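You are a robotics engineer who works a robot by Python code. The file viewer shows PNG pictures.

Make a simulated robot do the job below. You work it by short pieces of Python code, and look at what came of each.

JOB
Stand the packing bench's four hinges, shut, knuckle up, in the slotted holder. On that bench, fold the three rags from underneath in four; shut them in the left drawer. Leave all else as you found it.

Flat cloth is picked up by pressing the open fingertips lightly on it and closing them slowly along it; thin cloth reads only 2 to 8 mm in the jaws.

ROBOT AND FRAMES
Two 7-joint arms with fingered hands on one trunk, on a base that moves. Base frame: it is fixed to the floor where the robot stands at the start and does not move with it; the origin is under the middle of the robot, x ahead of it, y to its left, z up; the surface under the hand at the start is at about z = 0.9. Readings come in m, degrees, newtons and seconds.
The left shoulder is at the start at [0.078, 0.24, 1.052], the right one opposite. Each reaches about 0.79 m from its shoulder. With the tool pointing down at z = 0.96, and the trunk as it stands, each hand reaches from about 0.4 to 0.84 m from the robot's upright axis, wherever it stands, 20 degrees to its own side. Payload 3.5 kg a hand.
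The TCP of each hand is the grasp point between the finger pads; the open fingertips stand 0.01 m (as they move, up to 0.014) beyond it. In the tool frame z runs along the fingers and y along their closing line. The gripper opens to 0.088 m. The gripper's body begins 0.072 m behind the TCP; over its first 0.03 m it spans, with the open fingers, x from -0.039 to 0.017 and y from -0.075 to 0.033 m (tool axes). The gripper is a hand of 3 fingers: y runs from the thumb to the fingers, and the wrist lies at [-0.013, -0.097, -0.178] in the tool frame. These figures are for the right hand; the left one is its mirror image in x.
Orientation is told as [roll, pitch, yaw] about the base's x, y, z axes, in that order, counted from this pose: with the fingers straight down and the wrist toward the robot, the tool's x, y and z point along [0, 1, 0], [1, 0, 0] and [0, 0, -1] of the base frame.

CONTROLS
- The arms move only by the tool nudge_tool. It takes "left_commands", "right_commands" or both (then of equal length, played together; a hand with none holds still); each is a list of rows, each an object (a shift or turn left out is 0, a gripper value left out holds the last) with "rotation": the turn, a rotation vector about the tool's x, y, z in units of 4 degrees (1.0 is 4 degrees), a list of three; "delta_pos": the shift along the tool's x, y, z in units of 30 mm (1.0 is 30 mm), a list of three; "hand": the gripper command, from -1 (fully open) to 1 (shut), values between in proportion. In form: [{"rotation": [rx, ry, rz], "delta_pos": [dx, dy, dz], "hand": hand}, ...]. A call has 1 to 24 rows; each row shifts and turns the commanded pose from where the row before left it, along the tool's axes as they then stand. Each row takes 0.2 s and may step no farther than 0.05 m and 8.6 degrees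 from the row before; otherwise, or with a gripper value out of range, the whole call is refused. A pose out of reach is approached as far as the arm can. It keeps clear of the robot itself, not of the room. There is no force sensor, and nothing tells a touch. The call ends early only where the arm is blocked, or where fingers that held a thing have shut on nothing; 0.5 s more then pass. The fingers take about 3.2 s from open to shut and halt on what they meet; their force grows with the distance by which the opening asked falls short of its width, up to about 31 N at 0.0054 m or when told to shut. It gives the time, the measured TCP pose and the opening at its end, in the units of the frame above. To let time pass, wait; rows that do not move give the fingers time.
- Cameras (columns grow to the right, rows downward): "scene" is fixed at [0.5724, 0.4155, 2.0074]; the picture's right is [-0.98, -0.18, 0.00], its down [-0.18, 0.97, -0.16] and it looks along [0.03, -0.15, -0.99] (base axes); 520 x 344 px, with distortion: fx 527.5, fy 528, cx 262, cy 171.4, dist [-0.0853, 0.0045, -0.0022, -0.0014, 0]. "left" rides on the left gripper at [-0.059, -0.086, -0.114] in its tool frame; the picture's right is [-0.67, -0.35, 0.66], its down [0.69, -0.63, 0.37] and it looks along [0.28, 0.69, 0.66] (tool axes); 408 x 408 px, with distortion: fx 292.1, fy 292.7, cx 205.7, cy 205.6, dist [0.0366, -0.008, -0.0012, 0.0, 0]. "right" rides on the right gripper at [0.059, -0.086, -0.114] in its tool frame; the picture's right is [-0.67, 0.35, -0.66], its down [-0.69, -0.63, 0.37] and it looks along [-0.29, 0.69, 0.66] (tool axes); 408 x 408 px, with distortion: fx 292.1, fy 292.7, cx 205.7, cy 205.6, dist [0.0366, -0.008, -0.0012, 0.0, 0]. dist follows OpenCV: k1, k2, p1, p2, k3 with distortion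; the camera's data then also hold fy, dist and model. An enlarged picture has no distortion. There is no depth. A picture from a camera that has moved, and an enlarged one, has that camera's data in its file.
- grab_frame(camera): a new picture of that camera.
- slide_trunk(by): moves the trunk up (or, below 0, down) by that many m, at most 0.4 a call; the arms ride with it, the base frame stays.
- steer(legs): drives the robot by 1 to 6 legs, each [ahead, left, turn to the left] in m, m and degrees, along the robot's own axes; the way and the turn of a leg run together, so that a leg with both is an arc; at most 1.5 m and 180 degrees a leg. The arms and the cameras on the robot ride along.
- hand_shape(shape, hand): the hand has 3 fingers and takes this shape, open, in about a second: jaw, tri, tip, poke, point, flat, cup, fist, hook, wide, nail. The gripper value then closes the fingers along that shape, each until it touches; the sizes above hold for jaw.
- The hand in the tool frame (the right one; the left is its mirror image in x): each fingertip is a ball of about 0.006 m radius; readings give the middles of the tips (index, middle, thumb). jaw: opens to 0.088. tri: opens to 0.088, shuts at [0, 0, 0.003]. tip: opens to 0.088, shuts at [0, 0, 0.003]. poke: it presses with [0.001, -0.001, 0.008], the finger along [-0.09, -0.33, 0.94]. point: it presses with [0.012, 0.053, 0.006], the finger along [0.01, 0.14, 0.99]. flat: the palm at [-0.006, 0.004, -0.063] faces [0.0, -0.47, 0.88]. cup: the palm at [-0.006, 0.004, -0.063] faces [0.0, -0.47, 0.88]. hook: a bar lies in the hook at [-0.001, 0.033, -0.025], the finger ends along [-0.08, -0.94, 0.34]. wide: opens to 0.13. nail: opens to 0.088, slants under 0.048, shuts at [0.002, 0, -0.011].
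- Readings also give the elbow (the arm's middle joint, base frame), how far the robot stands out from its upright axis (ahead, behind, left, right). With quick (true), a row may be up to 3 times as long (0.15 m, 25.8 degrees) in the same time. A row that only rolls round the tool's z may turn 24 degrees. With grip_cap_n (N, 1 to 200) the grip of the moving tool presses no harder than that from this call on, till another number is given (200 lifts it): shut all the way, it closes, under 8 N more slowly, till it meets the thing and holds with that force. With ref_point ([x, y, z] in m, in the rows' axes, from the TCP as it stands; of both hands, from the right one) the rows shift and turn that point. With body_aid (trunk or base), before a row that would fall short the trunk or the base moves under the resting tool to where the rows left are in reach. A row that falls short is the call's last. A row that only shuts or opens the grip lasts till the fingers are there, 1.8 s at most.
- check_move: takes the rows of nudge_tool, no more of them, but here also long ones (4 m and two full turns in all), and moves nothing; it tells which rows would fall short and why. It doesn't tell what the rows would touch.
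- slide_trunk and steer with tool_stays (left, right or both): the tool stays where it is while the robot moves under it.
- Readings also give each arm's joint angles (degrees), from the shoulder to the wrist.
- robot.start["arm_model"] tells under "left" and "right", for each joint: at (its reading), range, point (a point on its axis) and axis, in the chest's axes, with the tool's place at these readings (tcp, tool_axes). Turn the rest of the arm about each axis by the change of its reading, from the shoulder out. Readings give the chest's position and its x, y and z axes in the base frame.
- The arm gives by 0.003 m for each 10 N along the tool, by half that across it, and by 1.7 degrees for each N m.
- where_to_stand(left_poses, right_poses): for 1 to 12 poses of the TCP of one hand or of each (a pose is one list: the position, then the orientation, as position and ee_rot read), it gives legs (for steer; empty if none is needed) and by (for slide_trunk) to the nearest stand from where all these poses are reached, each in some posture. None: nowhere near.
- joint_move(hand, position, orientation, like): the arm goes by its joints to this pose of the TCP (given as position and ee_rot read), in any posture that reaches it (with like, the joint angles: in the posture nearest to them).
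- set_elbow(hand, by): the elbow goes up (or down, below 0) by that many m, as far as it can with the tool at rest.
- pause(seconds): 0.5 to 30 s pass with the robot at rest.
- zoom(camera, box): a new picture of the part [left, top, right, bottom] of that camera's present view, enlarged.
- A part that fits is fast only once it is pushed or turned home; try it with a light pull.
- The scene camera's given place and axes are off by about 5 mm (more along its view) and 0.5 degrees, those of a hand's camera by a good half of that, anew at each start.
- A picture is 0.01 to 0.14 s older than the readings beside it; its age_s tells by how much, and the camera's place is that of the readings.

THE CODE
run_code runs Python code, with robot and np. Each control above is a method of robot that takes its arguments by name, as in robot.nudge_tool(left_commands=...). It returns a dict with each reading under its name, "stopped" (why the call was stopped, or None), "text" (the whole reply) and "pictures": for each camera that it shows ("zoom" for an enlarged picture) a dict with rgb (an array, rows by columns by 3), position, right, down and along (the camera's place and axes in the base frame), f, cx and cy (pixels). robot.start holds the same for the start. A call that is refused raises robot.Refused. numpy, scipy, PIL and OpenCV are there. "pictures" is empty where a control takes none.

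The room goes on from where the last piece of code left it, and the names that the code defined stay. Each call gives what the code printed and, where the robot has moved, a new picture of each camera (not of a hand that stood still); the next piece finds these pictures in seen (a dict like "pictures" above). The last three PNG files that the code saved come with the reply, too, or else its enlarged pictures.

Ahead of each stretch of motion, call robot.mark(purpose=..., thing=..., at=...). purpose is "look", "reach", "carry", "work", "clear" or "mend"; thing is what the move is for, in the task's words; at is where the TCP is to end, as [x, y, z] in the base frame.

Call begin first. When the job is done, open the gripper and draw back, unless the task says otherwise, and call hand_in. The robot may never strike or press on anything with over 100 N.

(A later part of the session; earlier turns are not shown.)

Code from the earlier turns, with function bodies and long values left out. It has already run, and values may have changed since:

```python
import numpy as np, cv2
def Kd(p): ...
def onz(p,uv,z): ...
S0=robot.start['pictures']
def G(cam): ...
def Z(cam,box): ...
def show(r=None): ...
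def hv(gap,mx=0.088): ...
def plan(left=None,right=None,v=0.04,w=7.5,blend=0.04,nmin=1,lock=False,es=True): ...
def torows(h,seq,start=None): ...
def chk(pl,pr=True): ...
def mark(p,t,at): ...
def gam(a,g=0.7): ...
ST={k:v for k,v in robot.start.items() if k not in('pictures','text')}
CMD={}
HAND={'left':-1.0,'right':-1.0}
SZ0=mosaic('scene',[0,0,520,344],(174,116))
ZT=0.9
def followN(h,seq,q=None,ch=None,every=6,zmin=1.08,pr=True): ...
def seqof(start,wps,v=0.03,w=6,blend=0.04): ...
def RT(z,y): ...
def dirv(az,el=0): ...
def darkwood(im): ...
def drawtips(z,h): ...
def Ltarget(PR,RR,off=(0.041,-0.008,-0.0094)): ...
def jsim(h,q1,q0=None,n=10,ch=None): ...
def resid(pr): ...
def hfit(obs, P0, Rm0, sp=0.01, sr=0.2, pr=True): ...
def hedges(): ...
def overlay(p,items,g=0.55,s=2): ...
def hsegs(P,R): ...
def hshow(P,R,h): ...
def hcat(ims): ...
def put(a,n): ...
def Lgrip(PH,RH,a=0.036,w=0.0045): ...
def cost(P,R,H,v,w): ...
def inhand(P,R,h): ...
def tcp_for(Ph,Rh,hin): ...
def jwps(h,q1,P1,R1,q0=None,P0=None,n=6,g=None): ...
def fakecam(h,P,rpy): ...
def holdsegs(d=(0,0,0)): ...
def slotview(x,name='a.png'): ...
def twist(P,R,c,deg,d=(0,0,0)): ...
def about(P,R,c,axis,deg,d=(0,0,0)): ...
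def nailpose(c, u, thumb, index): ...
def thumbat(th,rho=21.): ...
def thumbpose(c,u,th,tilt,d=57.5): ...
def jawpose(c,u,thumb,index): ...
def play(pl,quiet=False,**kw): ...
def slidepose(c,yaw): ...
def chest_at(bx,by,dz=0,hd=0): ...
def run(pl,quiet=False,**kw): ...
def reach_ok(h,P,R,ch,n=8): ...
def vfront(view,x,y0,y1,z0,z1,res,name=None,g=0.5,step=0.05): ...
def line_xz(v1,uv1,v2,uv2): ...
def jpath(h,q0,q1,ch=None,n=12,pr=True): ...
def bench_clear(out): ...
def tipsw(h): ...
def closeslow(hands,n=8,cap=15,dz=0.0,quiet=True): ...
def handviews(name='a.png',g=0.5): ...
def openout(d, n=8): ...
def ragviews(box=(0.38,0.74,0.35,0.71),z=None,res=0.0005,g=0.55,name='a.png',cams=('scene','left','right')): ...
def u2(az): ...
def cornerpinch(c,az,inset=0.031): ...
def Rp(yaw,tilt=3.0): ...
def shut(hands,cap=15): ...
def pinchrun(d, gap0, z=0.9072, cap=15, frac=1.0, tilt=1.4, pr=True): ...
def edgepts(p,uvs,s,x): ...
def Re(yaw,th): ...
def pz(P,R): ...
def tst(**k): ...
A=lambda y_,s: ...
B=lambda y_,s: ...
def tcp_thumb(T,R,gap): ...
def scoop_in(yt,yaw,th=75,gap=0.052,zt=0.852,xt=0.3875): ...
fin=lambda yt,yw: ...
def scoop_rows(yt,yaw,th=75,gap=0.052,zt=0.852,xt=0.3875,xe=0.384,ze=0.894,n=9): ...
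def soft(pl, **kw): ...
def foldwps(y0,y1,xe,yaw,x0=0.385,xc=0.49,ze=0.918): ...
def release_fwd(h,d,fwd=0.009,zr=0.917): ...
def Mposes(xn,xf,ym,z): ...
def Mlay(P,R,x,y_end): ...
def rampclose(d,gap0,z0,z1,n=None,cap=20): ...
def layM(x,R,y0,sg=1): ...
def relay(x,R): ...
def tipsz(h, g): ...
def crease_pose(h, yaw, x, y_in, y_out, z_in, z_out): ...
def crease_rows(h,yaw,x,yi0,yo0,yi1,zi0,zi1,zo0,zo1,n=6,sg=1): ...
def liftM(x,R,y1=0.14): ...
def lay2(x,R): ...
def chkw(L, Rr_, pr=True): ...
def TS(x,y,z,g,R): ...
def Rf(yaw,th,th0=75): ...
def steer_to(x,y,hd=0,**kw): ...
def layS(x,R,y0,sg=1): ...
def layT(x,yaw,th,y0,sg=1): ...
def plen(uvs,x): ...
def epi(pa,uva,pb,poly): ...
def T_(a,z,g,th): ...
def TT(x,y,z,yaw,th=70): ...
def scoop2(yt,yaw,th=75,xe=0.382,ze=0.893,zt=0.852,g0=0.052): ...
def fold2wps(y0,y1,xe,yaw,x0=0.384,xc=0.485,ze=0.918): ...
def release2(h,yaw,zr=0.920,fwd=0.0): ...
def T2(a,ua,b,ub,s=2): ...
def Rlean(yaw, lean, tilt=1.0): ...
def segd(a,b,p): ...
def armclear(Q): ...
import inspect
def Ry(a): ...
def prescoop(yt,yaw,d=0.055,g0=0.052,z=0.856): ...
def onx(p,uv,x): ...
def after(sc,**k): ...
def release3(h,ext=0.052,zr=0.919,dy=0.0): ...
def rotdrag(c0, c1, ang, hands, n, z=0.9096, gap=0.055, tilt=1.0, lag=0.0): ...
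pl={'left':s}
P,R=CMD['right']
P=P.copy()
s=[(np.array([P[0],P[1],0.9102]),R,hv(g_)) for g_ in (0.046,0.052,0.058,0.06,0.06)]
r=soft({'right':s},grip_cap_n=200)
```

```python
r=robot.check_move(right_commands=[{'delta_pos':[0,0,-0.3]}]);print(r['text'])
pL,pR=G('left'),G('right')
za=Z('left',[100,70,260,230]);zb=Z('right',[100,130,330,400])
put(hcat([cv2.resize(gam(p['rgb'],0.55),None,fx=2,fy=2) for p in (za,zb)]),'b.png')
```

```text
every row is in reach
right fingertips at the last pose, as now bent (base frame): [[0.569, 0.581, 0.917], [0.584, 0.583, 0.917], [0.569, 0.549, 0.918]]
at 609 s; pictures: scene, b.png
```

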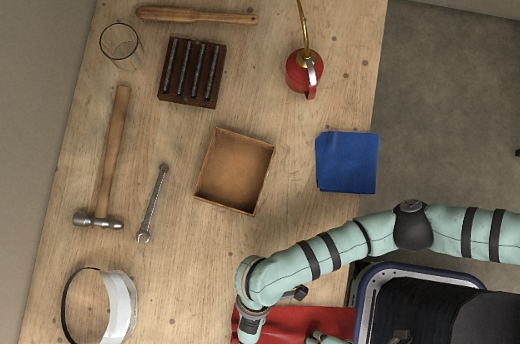

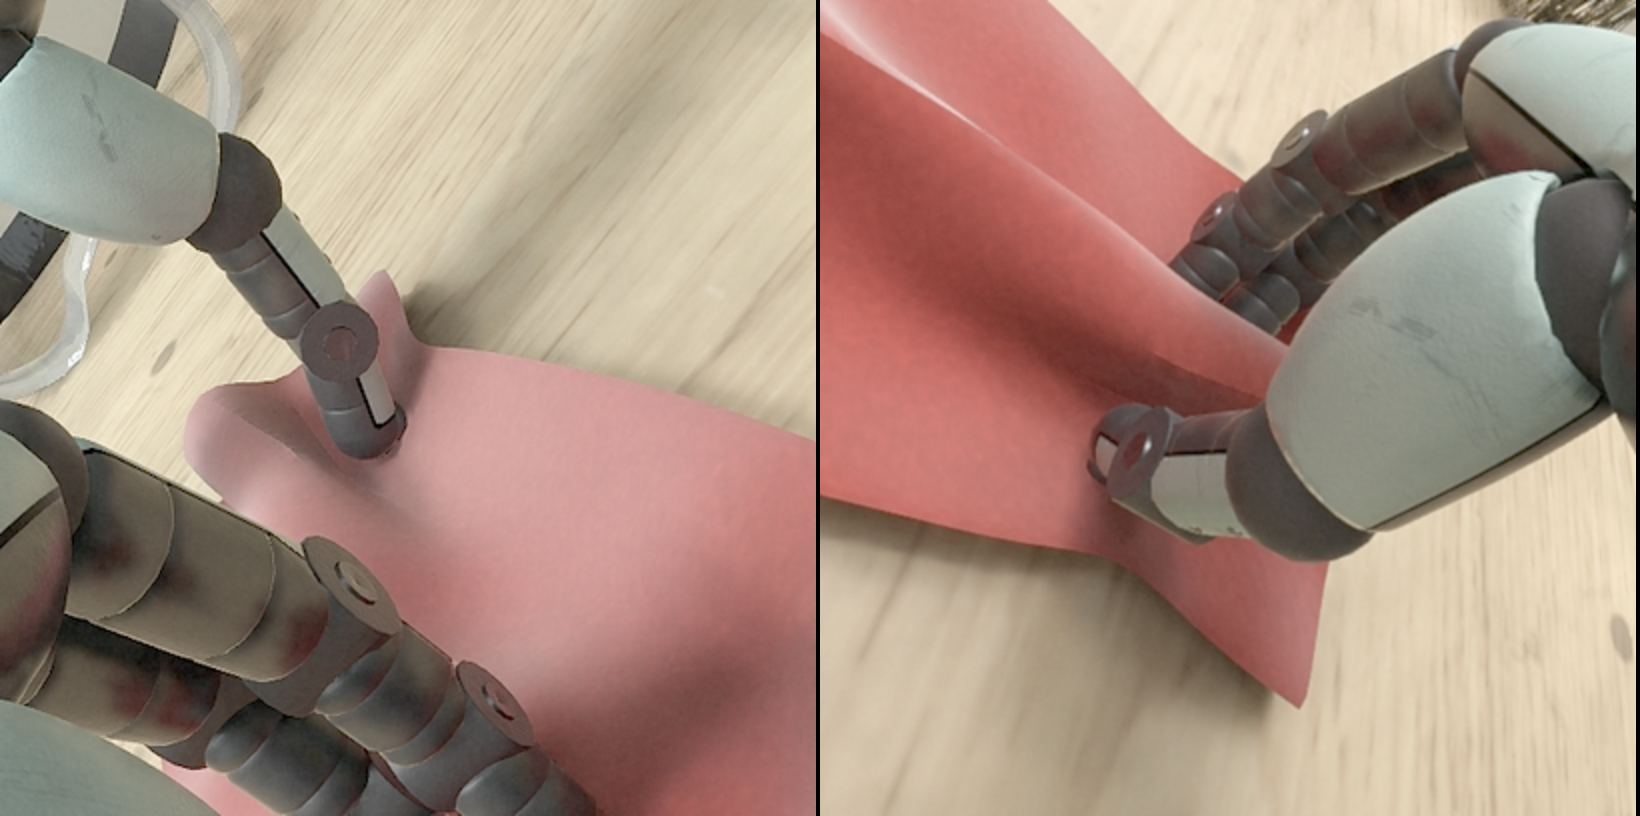

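```python
P,R=CMD['right'];P=P.copy();s=[]
n=9
for i in range(n):
    t=(i+1)/n
    s.append((np.array([P[0],P[1]-0.004*t,0.9111-0.0004*t]),R,hv(0.022+0.044*t)))
s+=[(s[-1][0].copy(),R,hv(0.066)),(s[-1][0]+[0,0,0.006],R,hv(0.066)),(s[-1][0]+[0,0,0.025],R,hv(0.066))]
Pl,Rl=CMD['left']
sl=[(Pl.copy(),Rl,HAND['left'])]*(len(s)-2)+[(Pl+[0,0,0.006],Rl,HAND['left']),(Pl+[0,0,0.025],Rl,hv(0.035))]
mark('mend','red rag',list(s[-1][0]))
r=soft({'right':s,'left':sl})
o=ragviews(box=(0.34,0.68,0.44,0.70),res=0.0005)
```

```text
right gap 0.0639 tips [[4.7, 38.4, 4.0], [-8.4, 39.6, 2.8], [0.4, -37.3, 1.9]] [0.5725 0.5607 0.9362] off [ 0.5 -0.3  0.5] q [56.8, 15.1, -27.5, 63.3, 93.4, -92.4, -20.7]
left gap 0.0329 tips [[-5.3, 23.7, 3.3], [9.3, 22.8, 3.6], [-0.1, -24.5, 2.9]] [0.4239 0.5646 0.9386] off [-0.7 -0.2  0.4] q [32.0, 11.3, -49.6, 118.5, 33.6, -119.7, 92.0]
at 613 s; pictures: scene, right, left, a.png
```

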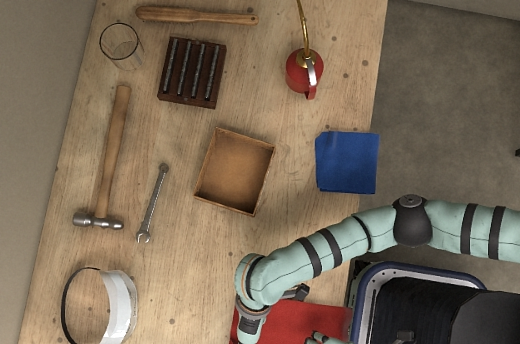

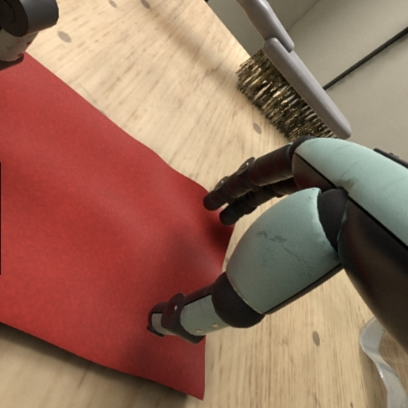

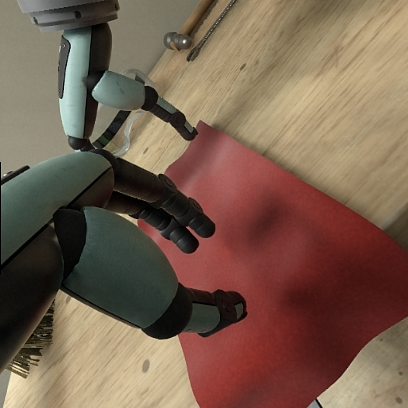

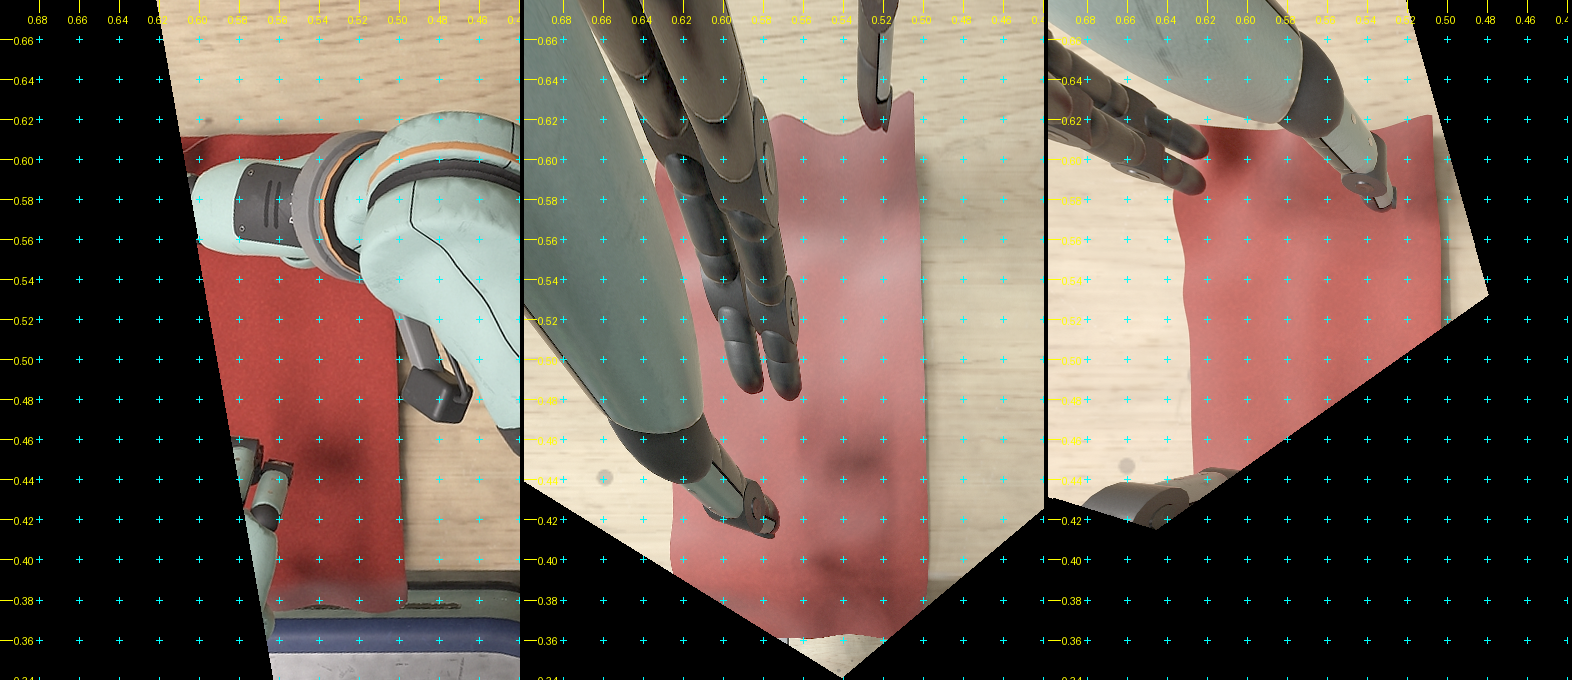

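```python
ytl,ytr=0.613,0.510;g=hv(0.052)
aL,aR=prescoop(ytl,-28),prescoop(ytr,28);print(aL[0],aR[0])
L=[([0.385,0.61,0.95],Re(-16,28),g),([0.345,0.645,0.925],Re(-25,58),g),aL,aL]
R_=[([0.53,0.52,0.96],Re(68,10),g),([0.42,0.485,0.965],Re(45,35),g),([0.35,0.478,0.93],Re(32,62),g),aR]
pl=tst(left=L[:-1],right=R_,v=0.04,w=7.5,blend=0.03)
sc={'left':scoop2(ytl,-28),'right':scoop2(ytr,28)}
fp=after(sc,left=fold2wps(ytl,ytl+0.005,0.581,-28),right=fold2wps(ytr,ytr+0.005,0.581,28),v=0.018,w=6,lock=True)
tot={h:pl[h][1::2]+[sc[h][3],sc[h][-1]]+fp[h][1::2] for h in sc}
print(len(tot['left']),chk(tot,False)['text'])
```

```text
[0.34895433 0.63588779 0.8878171 ] [0.34895433 0.48711221 0.8878171 ]
14 every row is in reach
18 every row is in reach
left fingertips at the last pose, as now bent (base frame): [[0.598, 0.609, 0.917], [0.599, 0.622, 0.912], [0.552, 0.62, 0.924]]
right fingertips at the last pose, as now bent (base frame): [[0.614, 0.526, 0.914], [0.615, 0.513, 0.909], [0.54, 0.511, 0.927]]
at 613 s; pictures: scene
```

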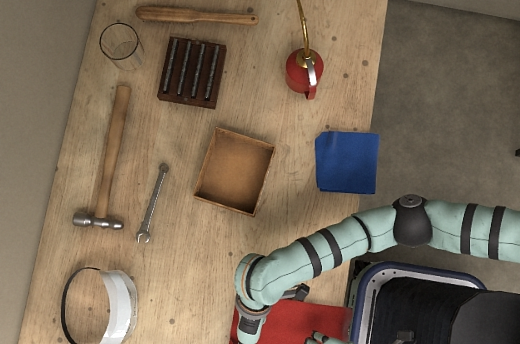

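```python
mark('reach','red rag',list(aL[0]))
r=run(pl)
pL,pR=G('left'),G('right')
put(hcat([cv2.resize(gam(p['rgb'],0.6),None,fx=2,fy=2) for p in (pL,pR)]),'b.png')
```

```text
t 616.4 stopped: None base [0.0183, 0.5711, 0.3] trunk [-0.301, 0.153]
  left [0.3483, 0.6358, 0.8881] [0.4, -74.9, -28.2] gap 0.0527 jaw q [19.3, 40.5, -84.4, 103.2, -82.6, -83.6, 152.9] elb [0.136, 0.983, 0.988] | off mm [-0.7 -0.1  0.3] deg 0.2
  right [0.3485, 0.4872, 0.8885] [0.0, -74.9, 28.2] gap 0.0524 jaw q [-5.6, 35.0, -52.7, 103.8, 30.3, 56.7, -47.4] elb [0.02, 0.179, 0.966] | off mm [-0.5  0.1  0.7] deg 0.2
at 616 s; pictures: scene, right, left, b.png
```

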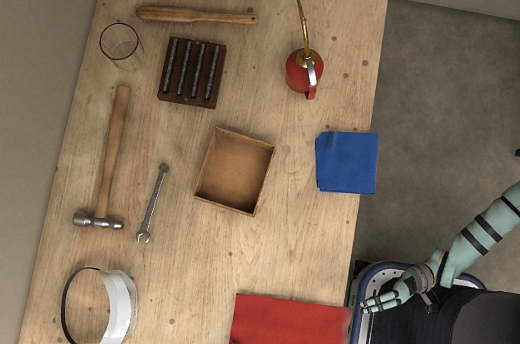

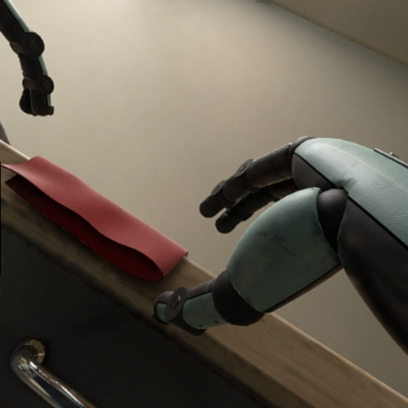

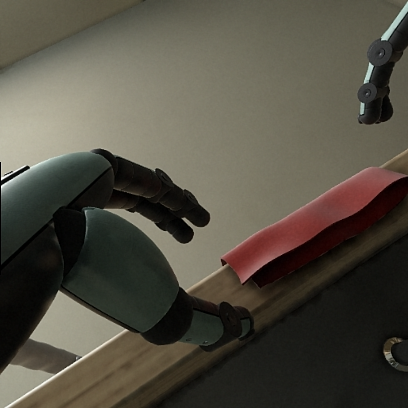

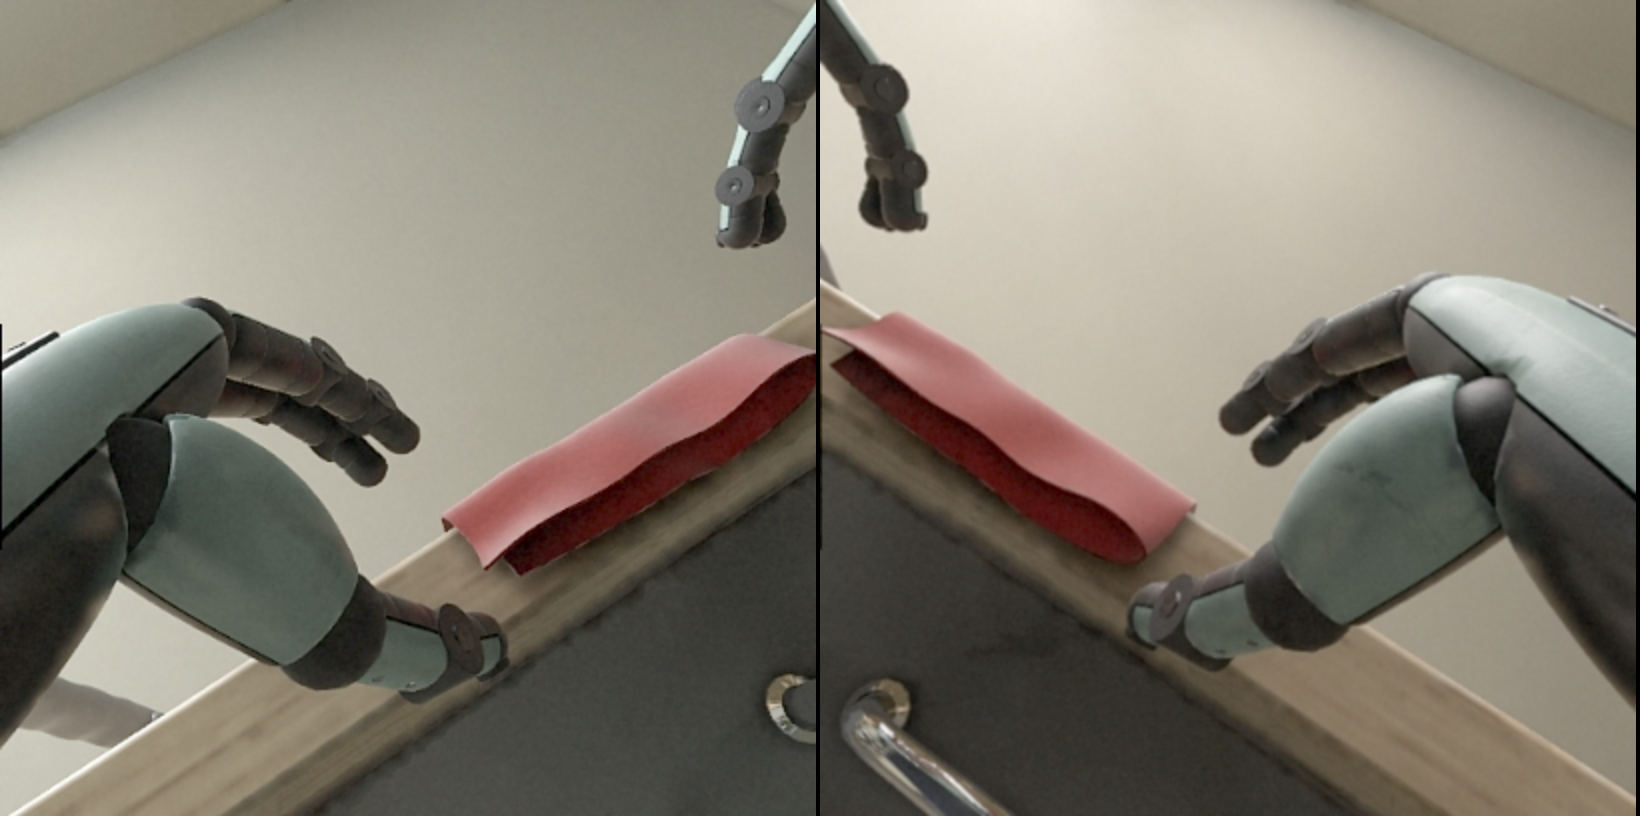

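```python
print('top L',T2(pL,(485,568),pR,(822-820,330),2))
print('bot L',T2(pL,(520,574),pR,(831-820,366),2))
print('bend L',T2(pL,(443,519),pR,(893-820,313),2))
print('crease top',T2(pL,(815,354),pR,(1146-820,552),2))
print('bend R',T2(pL,(745,334),pR,(1196-820,505),2))
print('bot near crease',onx(pR,((1115-820)/2,561/2),0.385),onx(pR,((1115-820)/2,561/2),0.378))
```

```text
top L (array([0.3741, 0.6246, 0.8766]), 0.9)
bot L (array([0.3793, 0.6166, 0.8704]), 0.4)
bend L (array([0.3886, 0.6257, 0.9001]), 0.2)
crease top (array([0.3774, 0.4994, 0.8757]), 0.5)
bend R (array([0.3935, 0.4968, 0.9007]), 1.1)
bot near crease [0.385      0.50726901 0.87379983] [0.378      0.50607847 0.87229185]
at 616 s; pictures: none, as the robot has not moved
```

```python
ytl,ytr=0.605,0.513
sc={'left':scoop2(ytl,-28),'right':scoop2(ytr,28)}
print(chk(sc,False)['text'].split('\n')[0])
mark('reach','red rag',list(sc['left'][-1][0]))
r=soft(sc,grip_cap_n=15)
zl,zr=handviews('b.png')
o=ragviews(box=(0.33,0.68,0.44,0.66),res=0.0005,cams=('scene',))
```

```text
every row is in reach
left gap 0.0 tips [[-4.9, 1.4, 3.9], [9.8, 3.4, 4.4], [-0.7, -10.5, 4.2]] [0.3809 0.6051 0.9027] off [-1.1  0.1  1.1] q [23.8, 36.2, -82.9, 101.8, -78.6, -79.9, 148.5]
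right gap 0.0 tips [[6.2, 2.3, 4.1], [-10.5, 5.8, 5.7], [-1.0, -9.4, 3.9]] [0.3809 0.5133 0.9028] off [-1.1  0.3  1.2] q [-2.0, 30.2, -50.7, 103.2, 34.7, 49.6, -48.0]
at 620 s; pictures: scene, right, left, b.png, a.png
```

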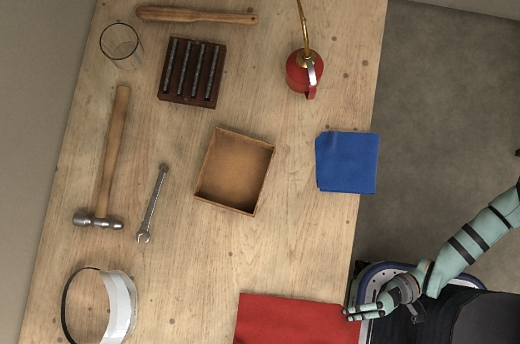

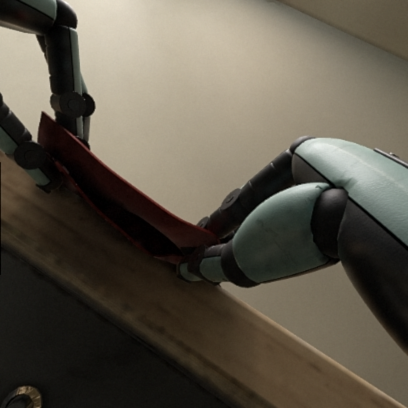

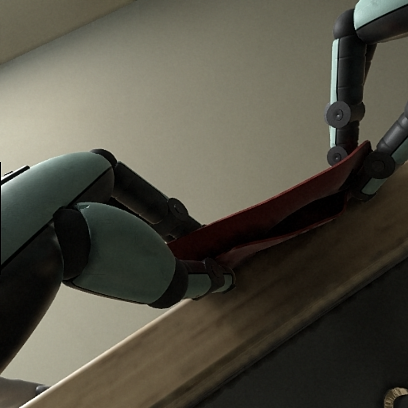

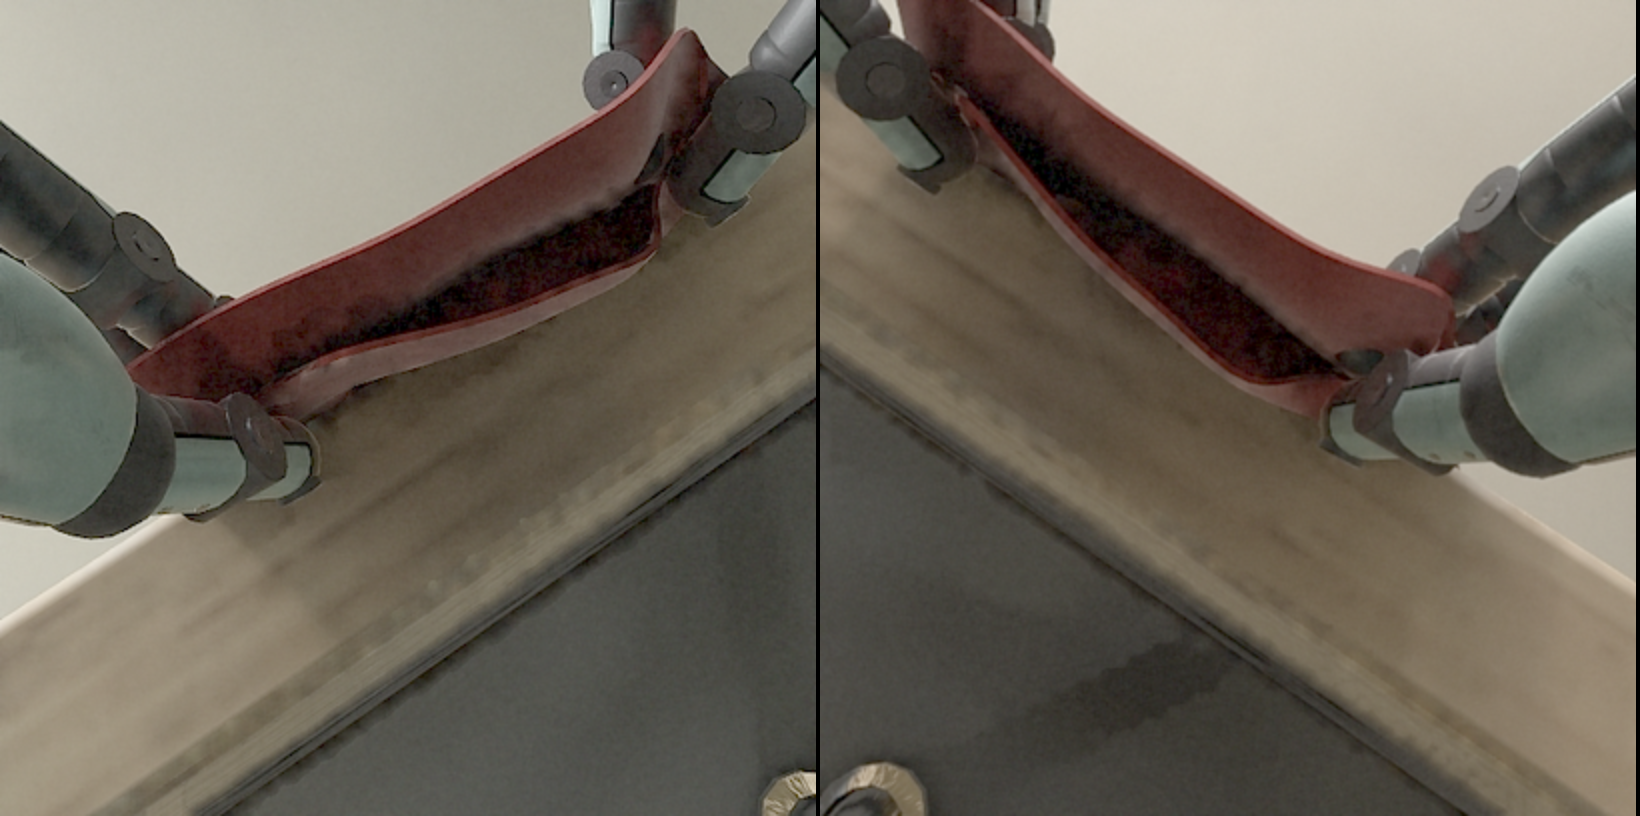

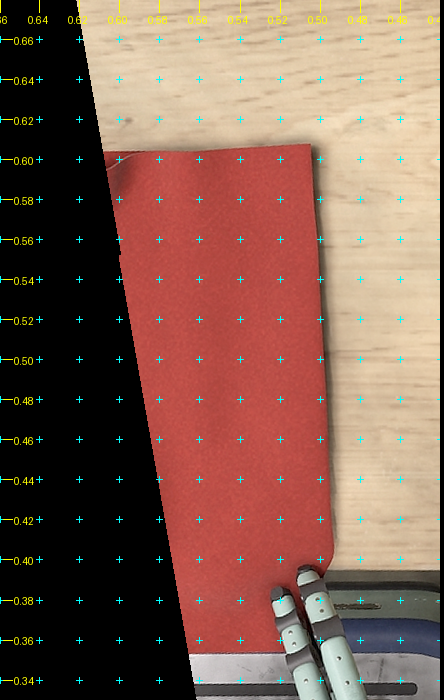

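```python
fp=tst(left=fold2wps(ytl,ytl+0.008,0.572,-28,xc=0.48),right=fold2wps(ytr,ytr+0.008,0.575,28,xc=0.481),v=0.018,w=6,lock=True)
mark('work','red rag',list(fp['left'][-1][0]))
r=soft(fp);show()
zl,zr=handviews('b.png')
o=ragviews(box=(0.44,0.68,0.44,0.70),res=0.0005)
```

```text
18 every row is in reach
left gap 0.0 tips [[-5.9, 1.6, 3.2], [4.8, 2.9, 4.6], [0.6, -8.9, 4.2]] [0.5676 0.613  0.9228] off [-0.4  0.   0.8] q [67.2, 40.9, -71.6, 84.5, 78.8, -50.5, 78.8]
right gap 0.0 tips [[3.6, 1.7, 2.7], [-11.3, 1.3, 4.3], [-1.0, -9.4, 3.9]] [0.5716 0.5205 0.9224] off [ 0.6 -0.5  0.4] q [40.2, 12.8, -15.2, 83.2, 63.1, -92.7, 60.9]
t 625.4 stopped: None base [0.0183, 0.5711, 0.3] trunk [-0.301, 0.153]
  left [0.5676, 0.613, 0.9228] [-28.4, 9.9, -7.1] gap 0.0 jaw q [67.2, 40.9, -71.6, 84.5, 78.8, -50.5, 78.8] elb [0.329, 0.934, 1.148] | off mm [-0.4  0.   0.8] deg 0.3
  right [0.5716, 0.5205, 0.9224] [28.4, 10.4, 6.9] gap 0.0 jaw q [40.2, 12.8, -15.2, 83.2, 63.1, -92.7, 60.9] elb [0.263, 0.303, 1.004] | off mm [ 0.6 -0.5  0.4] deg 0.3
at 625 s; pictures: scene, right, left, b.png, a.png
```

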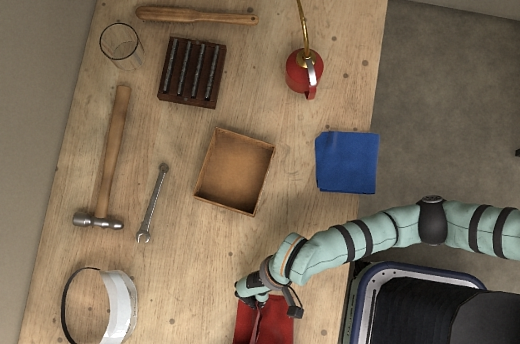

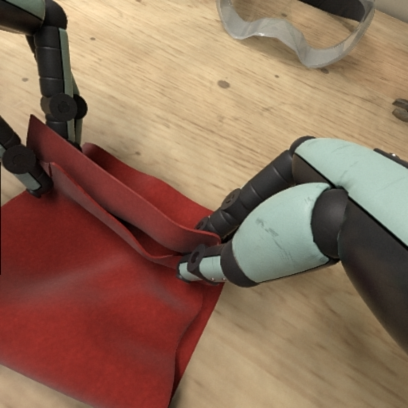

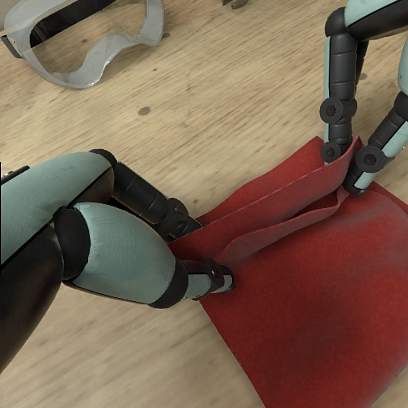

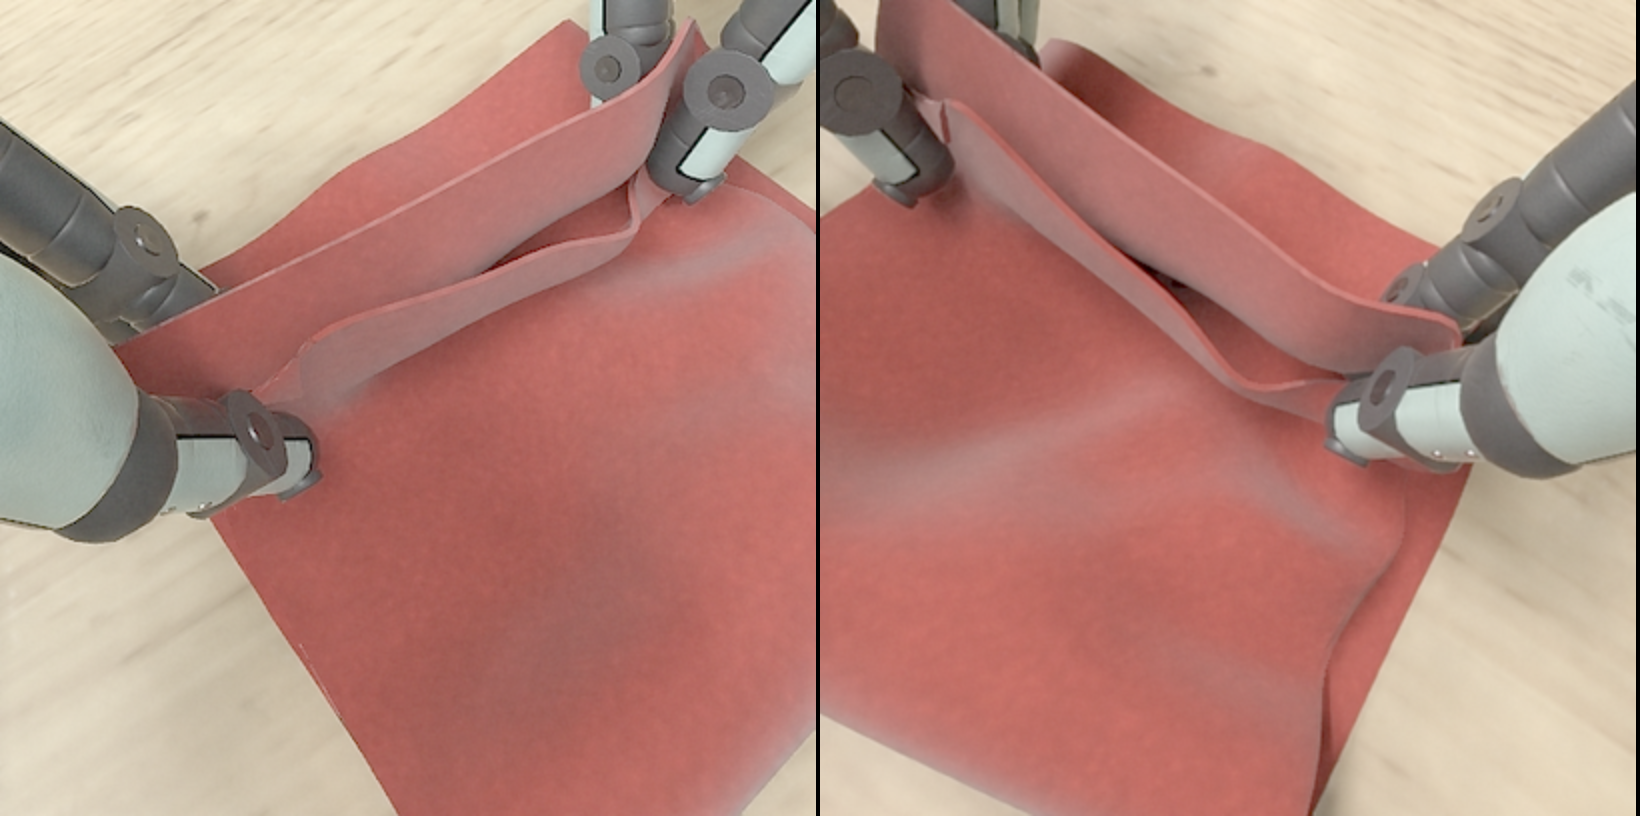

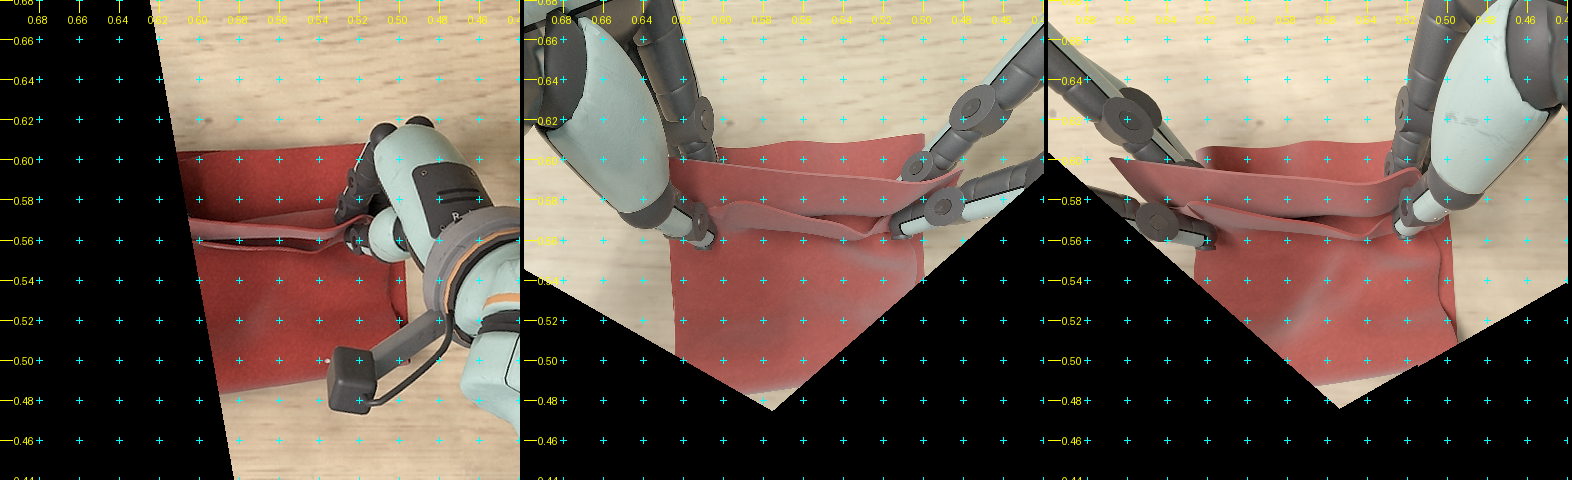

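```python
pl={'left':release3('left',0.050,zr=0.9215,dy=0.003),'right':release3('right',0.050,zr=0.9215,dy=-0.003)}
print(chk(pl,False)['text'].split('\n')[0])
mark('clear','red rag',list(pl['left'][-1][0]))
r=soft(pl);show()
pL,pR=G('left'),G('right')
put(hcat([cv2.resize(gam(p['rgb'],0.6),None,fx=2,fy=2) for p in (pL,pR)]),'b.png')
o=ragviews(box=(0.44,0.68,0.44,0.70),z=ZT+0.006,res=0.0005)
```

```text
every row is in reach
left gap 0.0276 tips [[-4.8, 19.8, 1.9], [8.8, 20.5, 2.3], [-0.5, -20.0, 1.9]] [0.6179 0.6172 0.9482] off [-0.1  1.2  0.7] q [71.4, 36.5, -68.8, 70.5, 90.4, -52.6, 65.8]
right gap 0.0283 tips [[5.4, 19.9, 2.9], [-8.7, 20.7, 3.1], [-0.7, -21.0, 2.0]] [0.6209 0.5174 0.9476] off [-0.1 -0.6  0.1] q [50.1, 12.9, -13.2, 69.7, 65.0, -90.0, 55.9]
t 627.5 stopped: None base [0.0183, 0.5711, 0.3] trunk [-0.301, 0.153]
  left [0.6179, 0.6172, 0.9482] [-28.4, 10.0, -7.1] gap 0.0276 jaw q [71.4, 36.5, -68.8, 70.5, 90.4, -52.6, 65.8] elb [0.343, 0.907, 1.16] | off mm [-0.1  1.2  0.7] deg 0.2
  right [0.6209, 0.5174, 0.9476] [28.3, 10.3, 6.9] gap 0.0283 jaw q [50.1, 12.9, -13.2, 69.7, 65.0, -90.0, 55.9] elb [0.302, 0.314, 1.043] | off mm [-0.1 -0.6  0.1] deg 0.2
at 627 s; pictures: scene, right, left, b.png, a.png
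```

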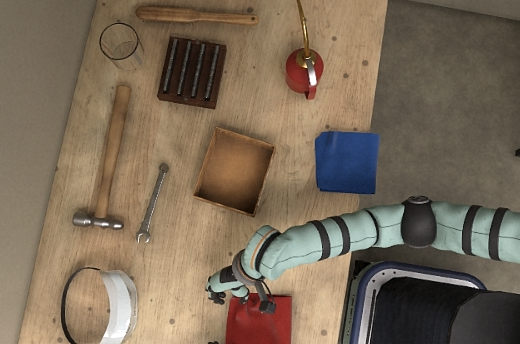

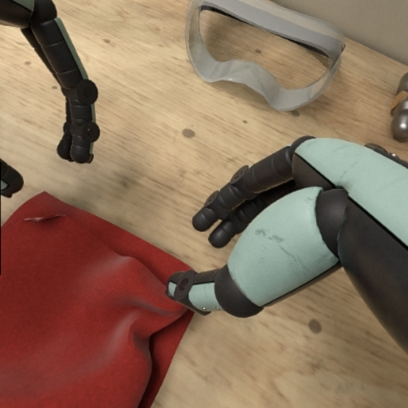

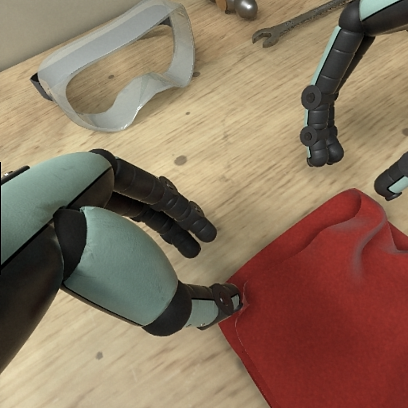

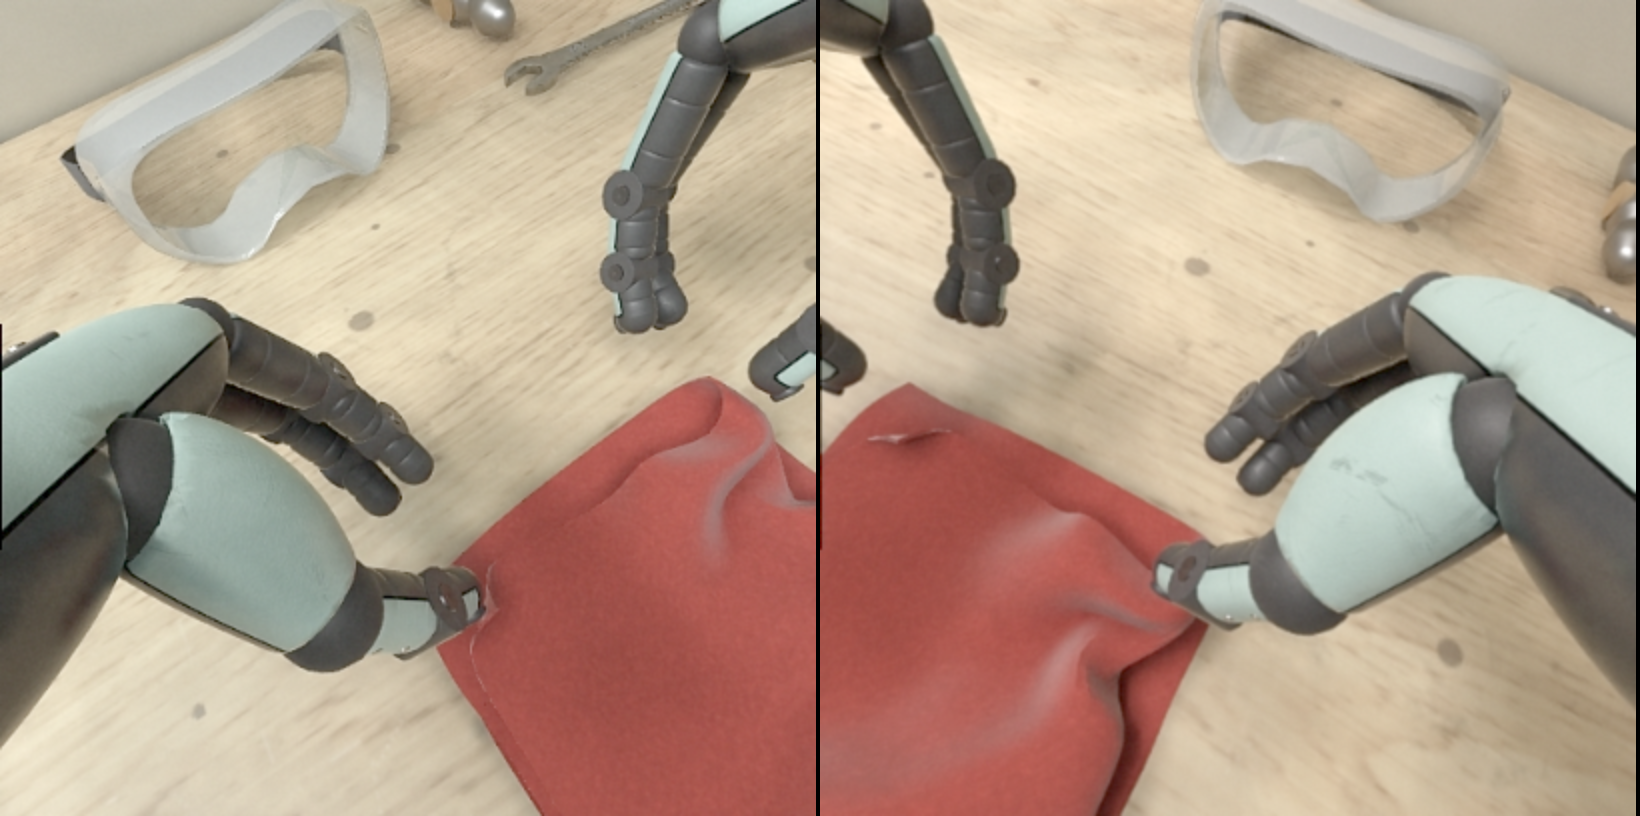

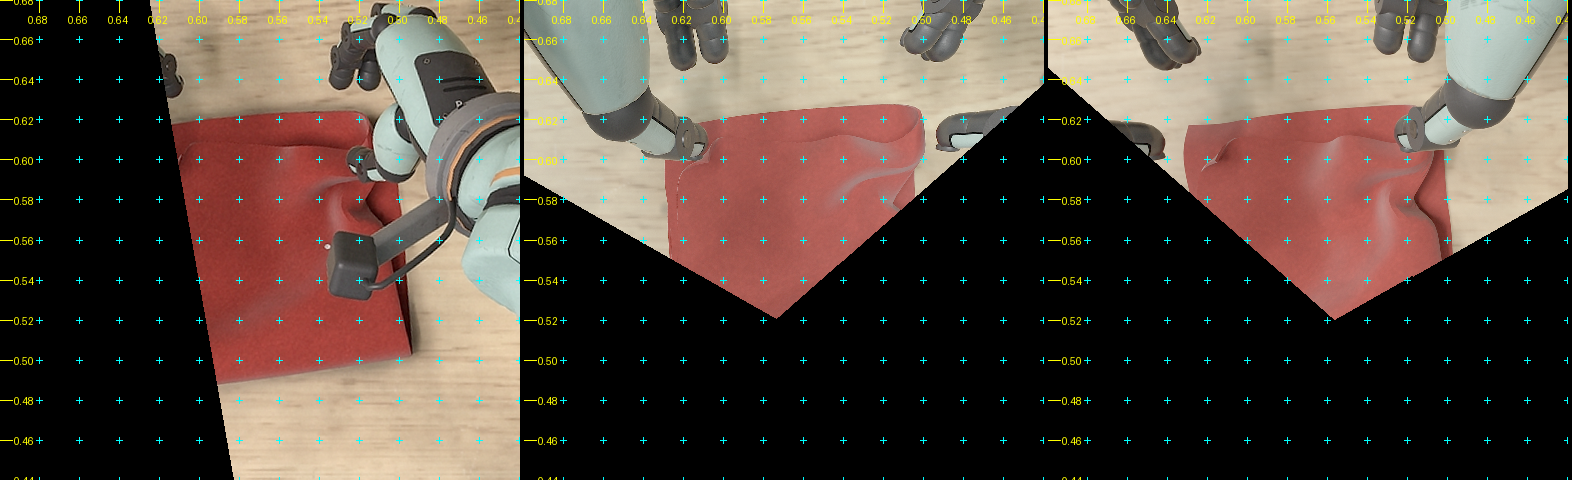

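```python
c0=np.array([0.557,0.563]);c1=np.array([0.4355,0.352]);g=hv(0.06)
off=(0.008,0.0);y0=50
hd={'right':(off,y0)}
P0=[c0[0]+off[0],c0[1]+off[1]]
ap=plan(right=[([0.59,0.54,0.955],Rp(32,-3),g),([P0[0],P0[1],0.93],Rp(y0,1),g)],
        left=[([0.60,0.68,0.99],Rp(-15,0),hv(0.04)),([0.50,0.76,1.03],Rp(-20,8),hv(0.045))],v=0.04,w=8,blend=0.02)
P,R,_=ap['right'][-1]
ap['right']+=[(np.array([P[0],P[1],z]),R,g) for z in (0.919,0.9145,0.9131)]
ap['left']+=[ap['left'][-1]]*3
rd=rotdrag(c0,c1,-8,hd,12,z=0.9131,gap=0.06)
P,R,_=rd['right'][-1]
rd['right']+=[(P,R,g),(P+[0,0,0.008],R,g),(P+[-0.005,-0.005,0.04],R,g)]
print(len(ap['right']),len(rd['right']))
print(chk(ap,False)['text'].split('\n')[0])
print(chk({'right':ap['right'][1::2]+rd['right']},False)['text'])
```

```text
12 15
every row is in reach
every row is in reach
right fingertips at the last pose, as now bent (base frame): [[0.45, 0.362, 0.951], [0.459, 0.352, 0.951], [0.423, 0.331, 0.951]]
at 627 s; pictures: scene
```

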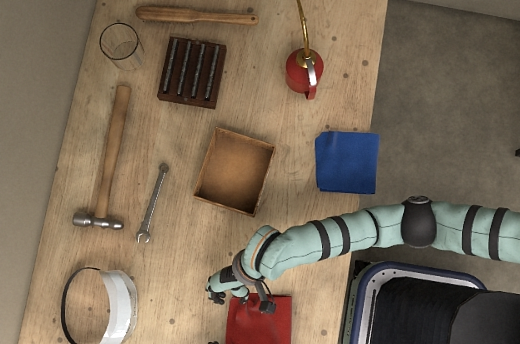

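```python
mark('reach','red rag',list(ap['right'][-1][0]))
r=soft(ap,grip_cap_n=200)
mark('carry','red rag',list(rd['right'][-3][0]))
r=soft(rd);show()
o=ragviews(box=(0.33,0.60,0.10,0.46),z=ZT+0.006,res=0.0005,cams=('scene','right'))
```

```text
left gap 0.0437 tips [[-4.8, 27.6, 2.6], [10.0, 27.6, 4.1], [1.2, -28.3, 2.5]] [0.4992 0.7598 1.0309] off [-0.8 -0.2  0.9] q [71.2, 74.9, -72.1, 125.0, 63.6, -61.7, 79.2]
right gap 0.0603 tips [[5.1, 36.3, 3.9], [-9.0, 35.8, 4.0], [-1.7, -37.0, 1.9]] [0.5647 0.5621 0.914 ] off [-0.3 -0.9  0.9] q [45.8, 14.3, -28.5, 80.9, 64.3, -83.7, 14.7]
right gap 0.0598 tips [[5.1, 36.3, 3.9], [-9.1, 36.0, 2.5], [-0.3, -37.1, 2.3]] [0.4388 0.3456 0.9538] off [ 0.4 -0.3  0.7] q [16.5, 45.3, -9.2, 121.9, 85.2, -93.9, 23.4]
t 635.2 stopped: None base [0.0183, 0.5711, 0.3] trunk [-0.301, 0.153]
  left [0.4994, 0.7592, 1.0307] [0.3, -7.9, -19.8] gap 0.0437 jaw q [71.3, 74.8, -72.1, 124.8, 63.7, -61.6, 79.0] elb [0.244, 1.055, 1.246] | off mm [-0.6 -0.8  0.7] deg 0.4
  right [0.4388, 0.3456, 0.9538] [0.0, -0.7, 42.2] gap 0.0598 jaw q [16.5, 45.3, -9.2, 121.9, 85.2, -93.9, 23.4] elb [0.147, 0.129, 1.021] | off mm [ 0.4 -0.3  0.7] deg 0.4
at 635 s; pictures: scene, right, left, a.png
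```

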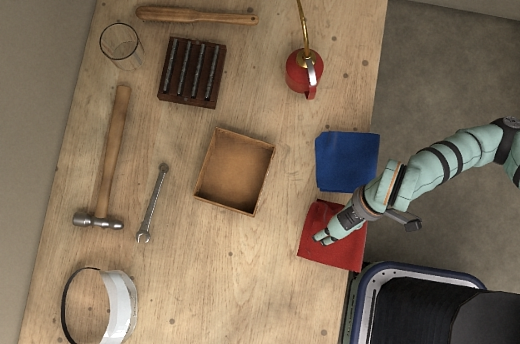

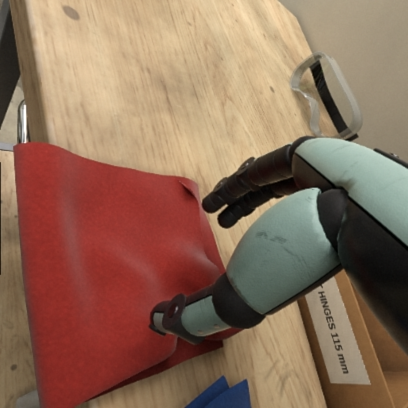

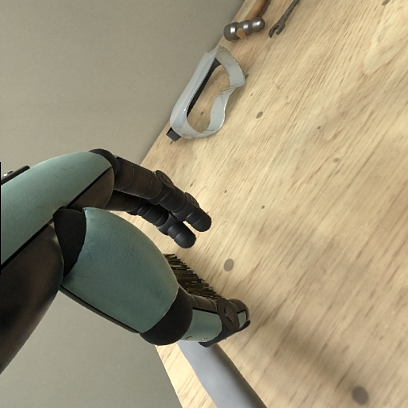

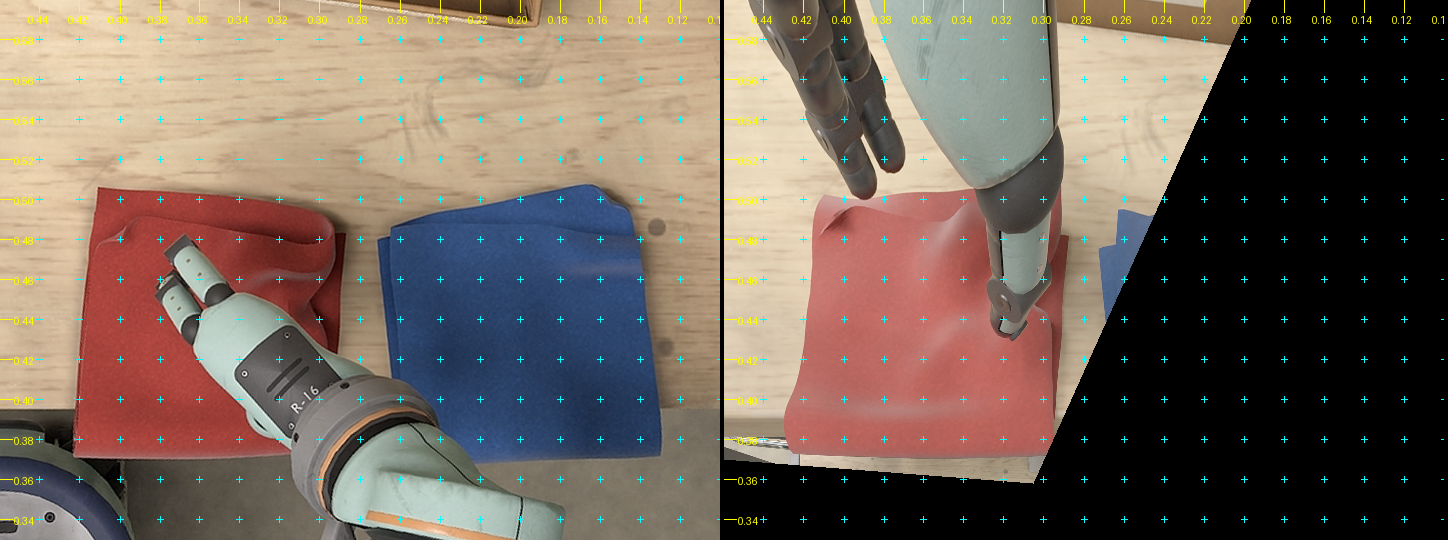

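```python
pS=G('scene');print(onz(pS,(516,152),0.01),onz(pS,(360,262),0.25),onz(pS,(519,275),0.25))
z=Z('scene',[440,100,520,200]);put(cv2.resize(gam(z['rgb'],0.6),None,fx=1.5,fy=1.5),'a.png')
print(type(S0),type(SZ0))
s0=robot.start['pictures'];put(hcat([cv2.resize(gam(s0[c]['rgb'],0.7),(int(s0[c]['rgb'].shape[1]*600/s0[c]['rgb'].shape[0]),600)) for c in ('scene','right')]),'b.png')
```

```text
[-0.34094869 -0.1548686   0.01      ] [0.24943294 0.37955751 0.25      ] [-0.29030834  0.3300741   0.25      ]
<class 'dict'> <class 'list'>
at 635 s; pictures: a.png, b.png
```

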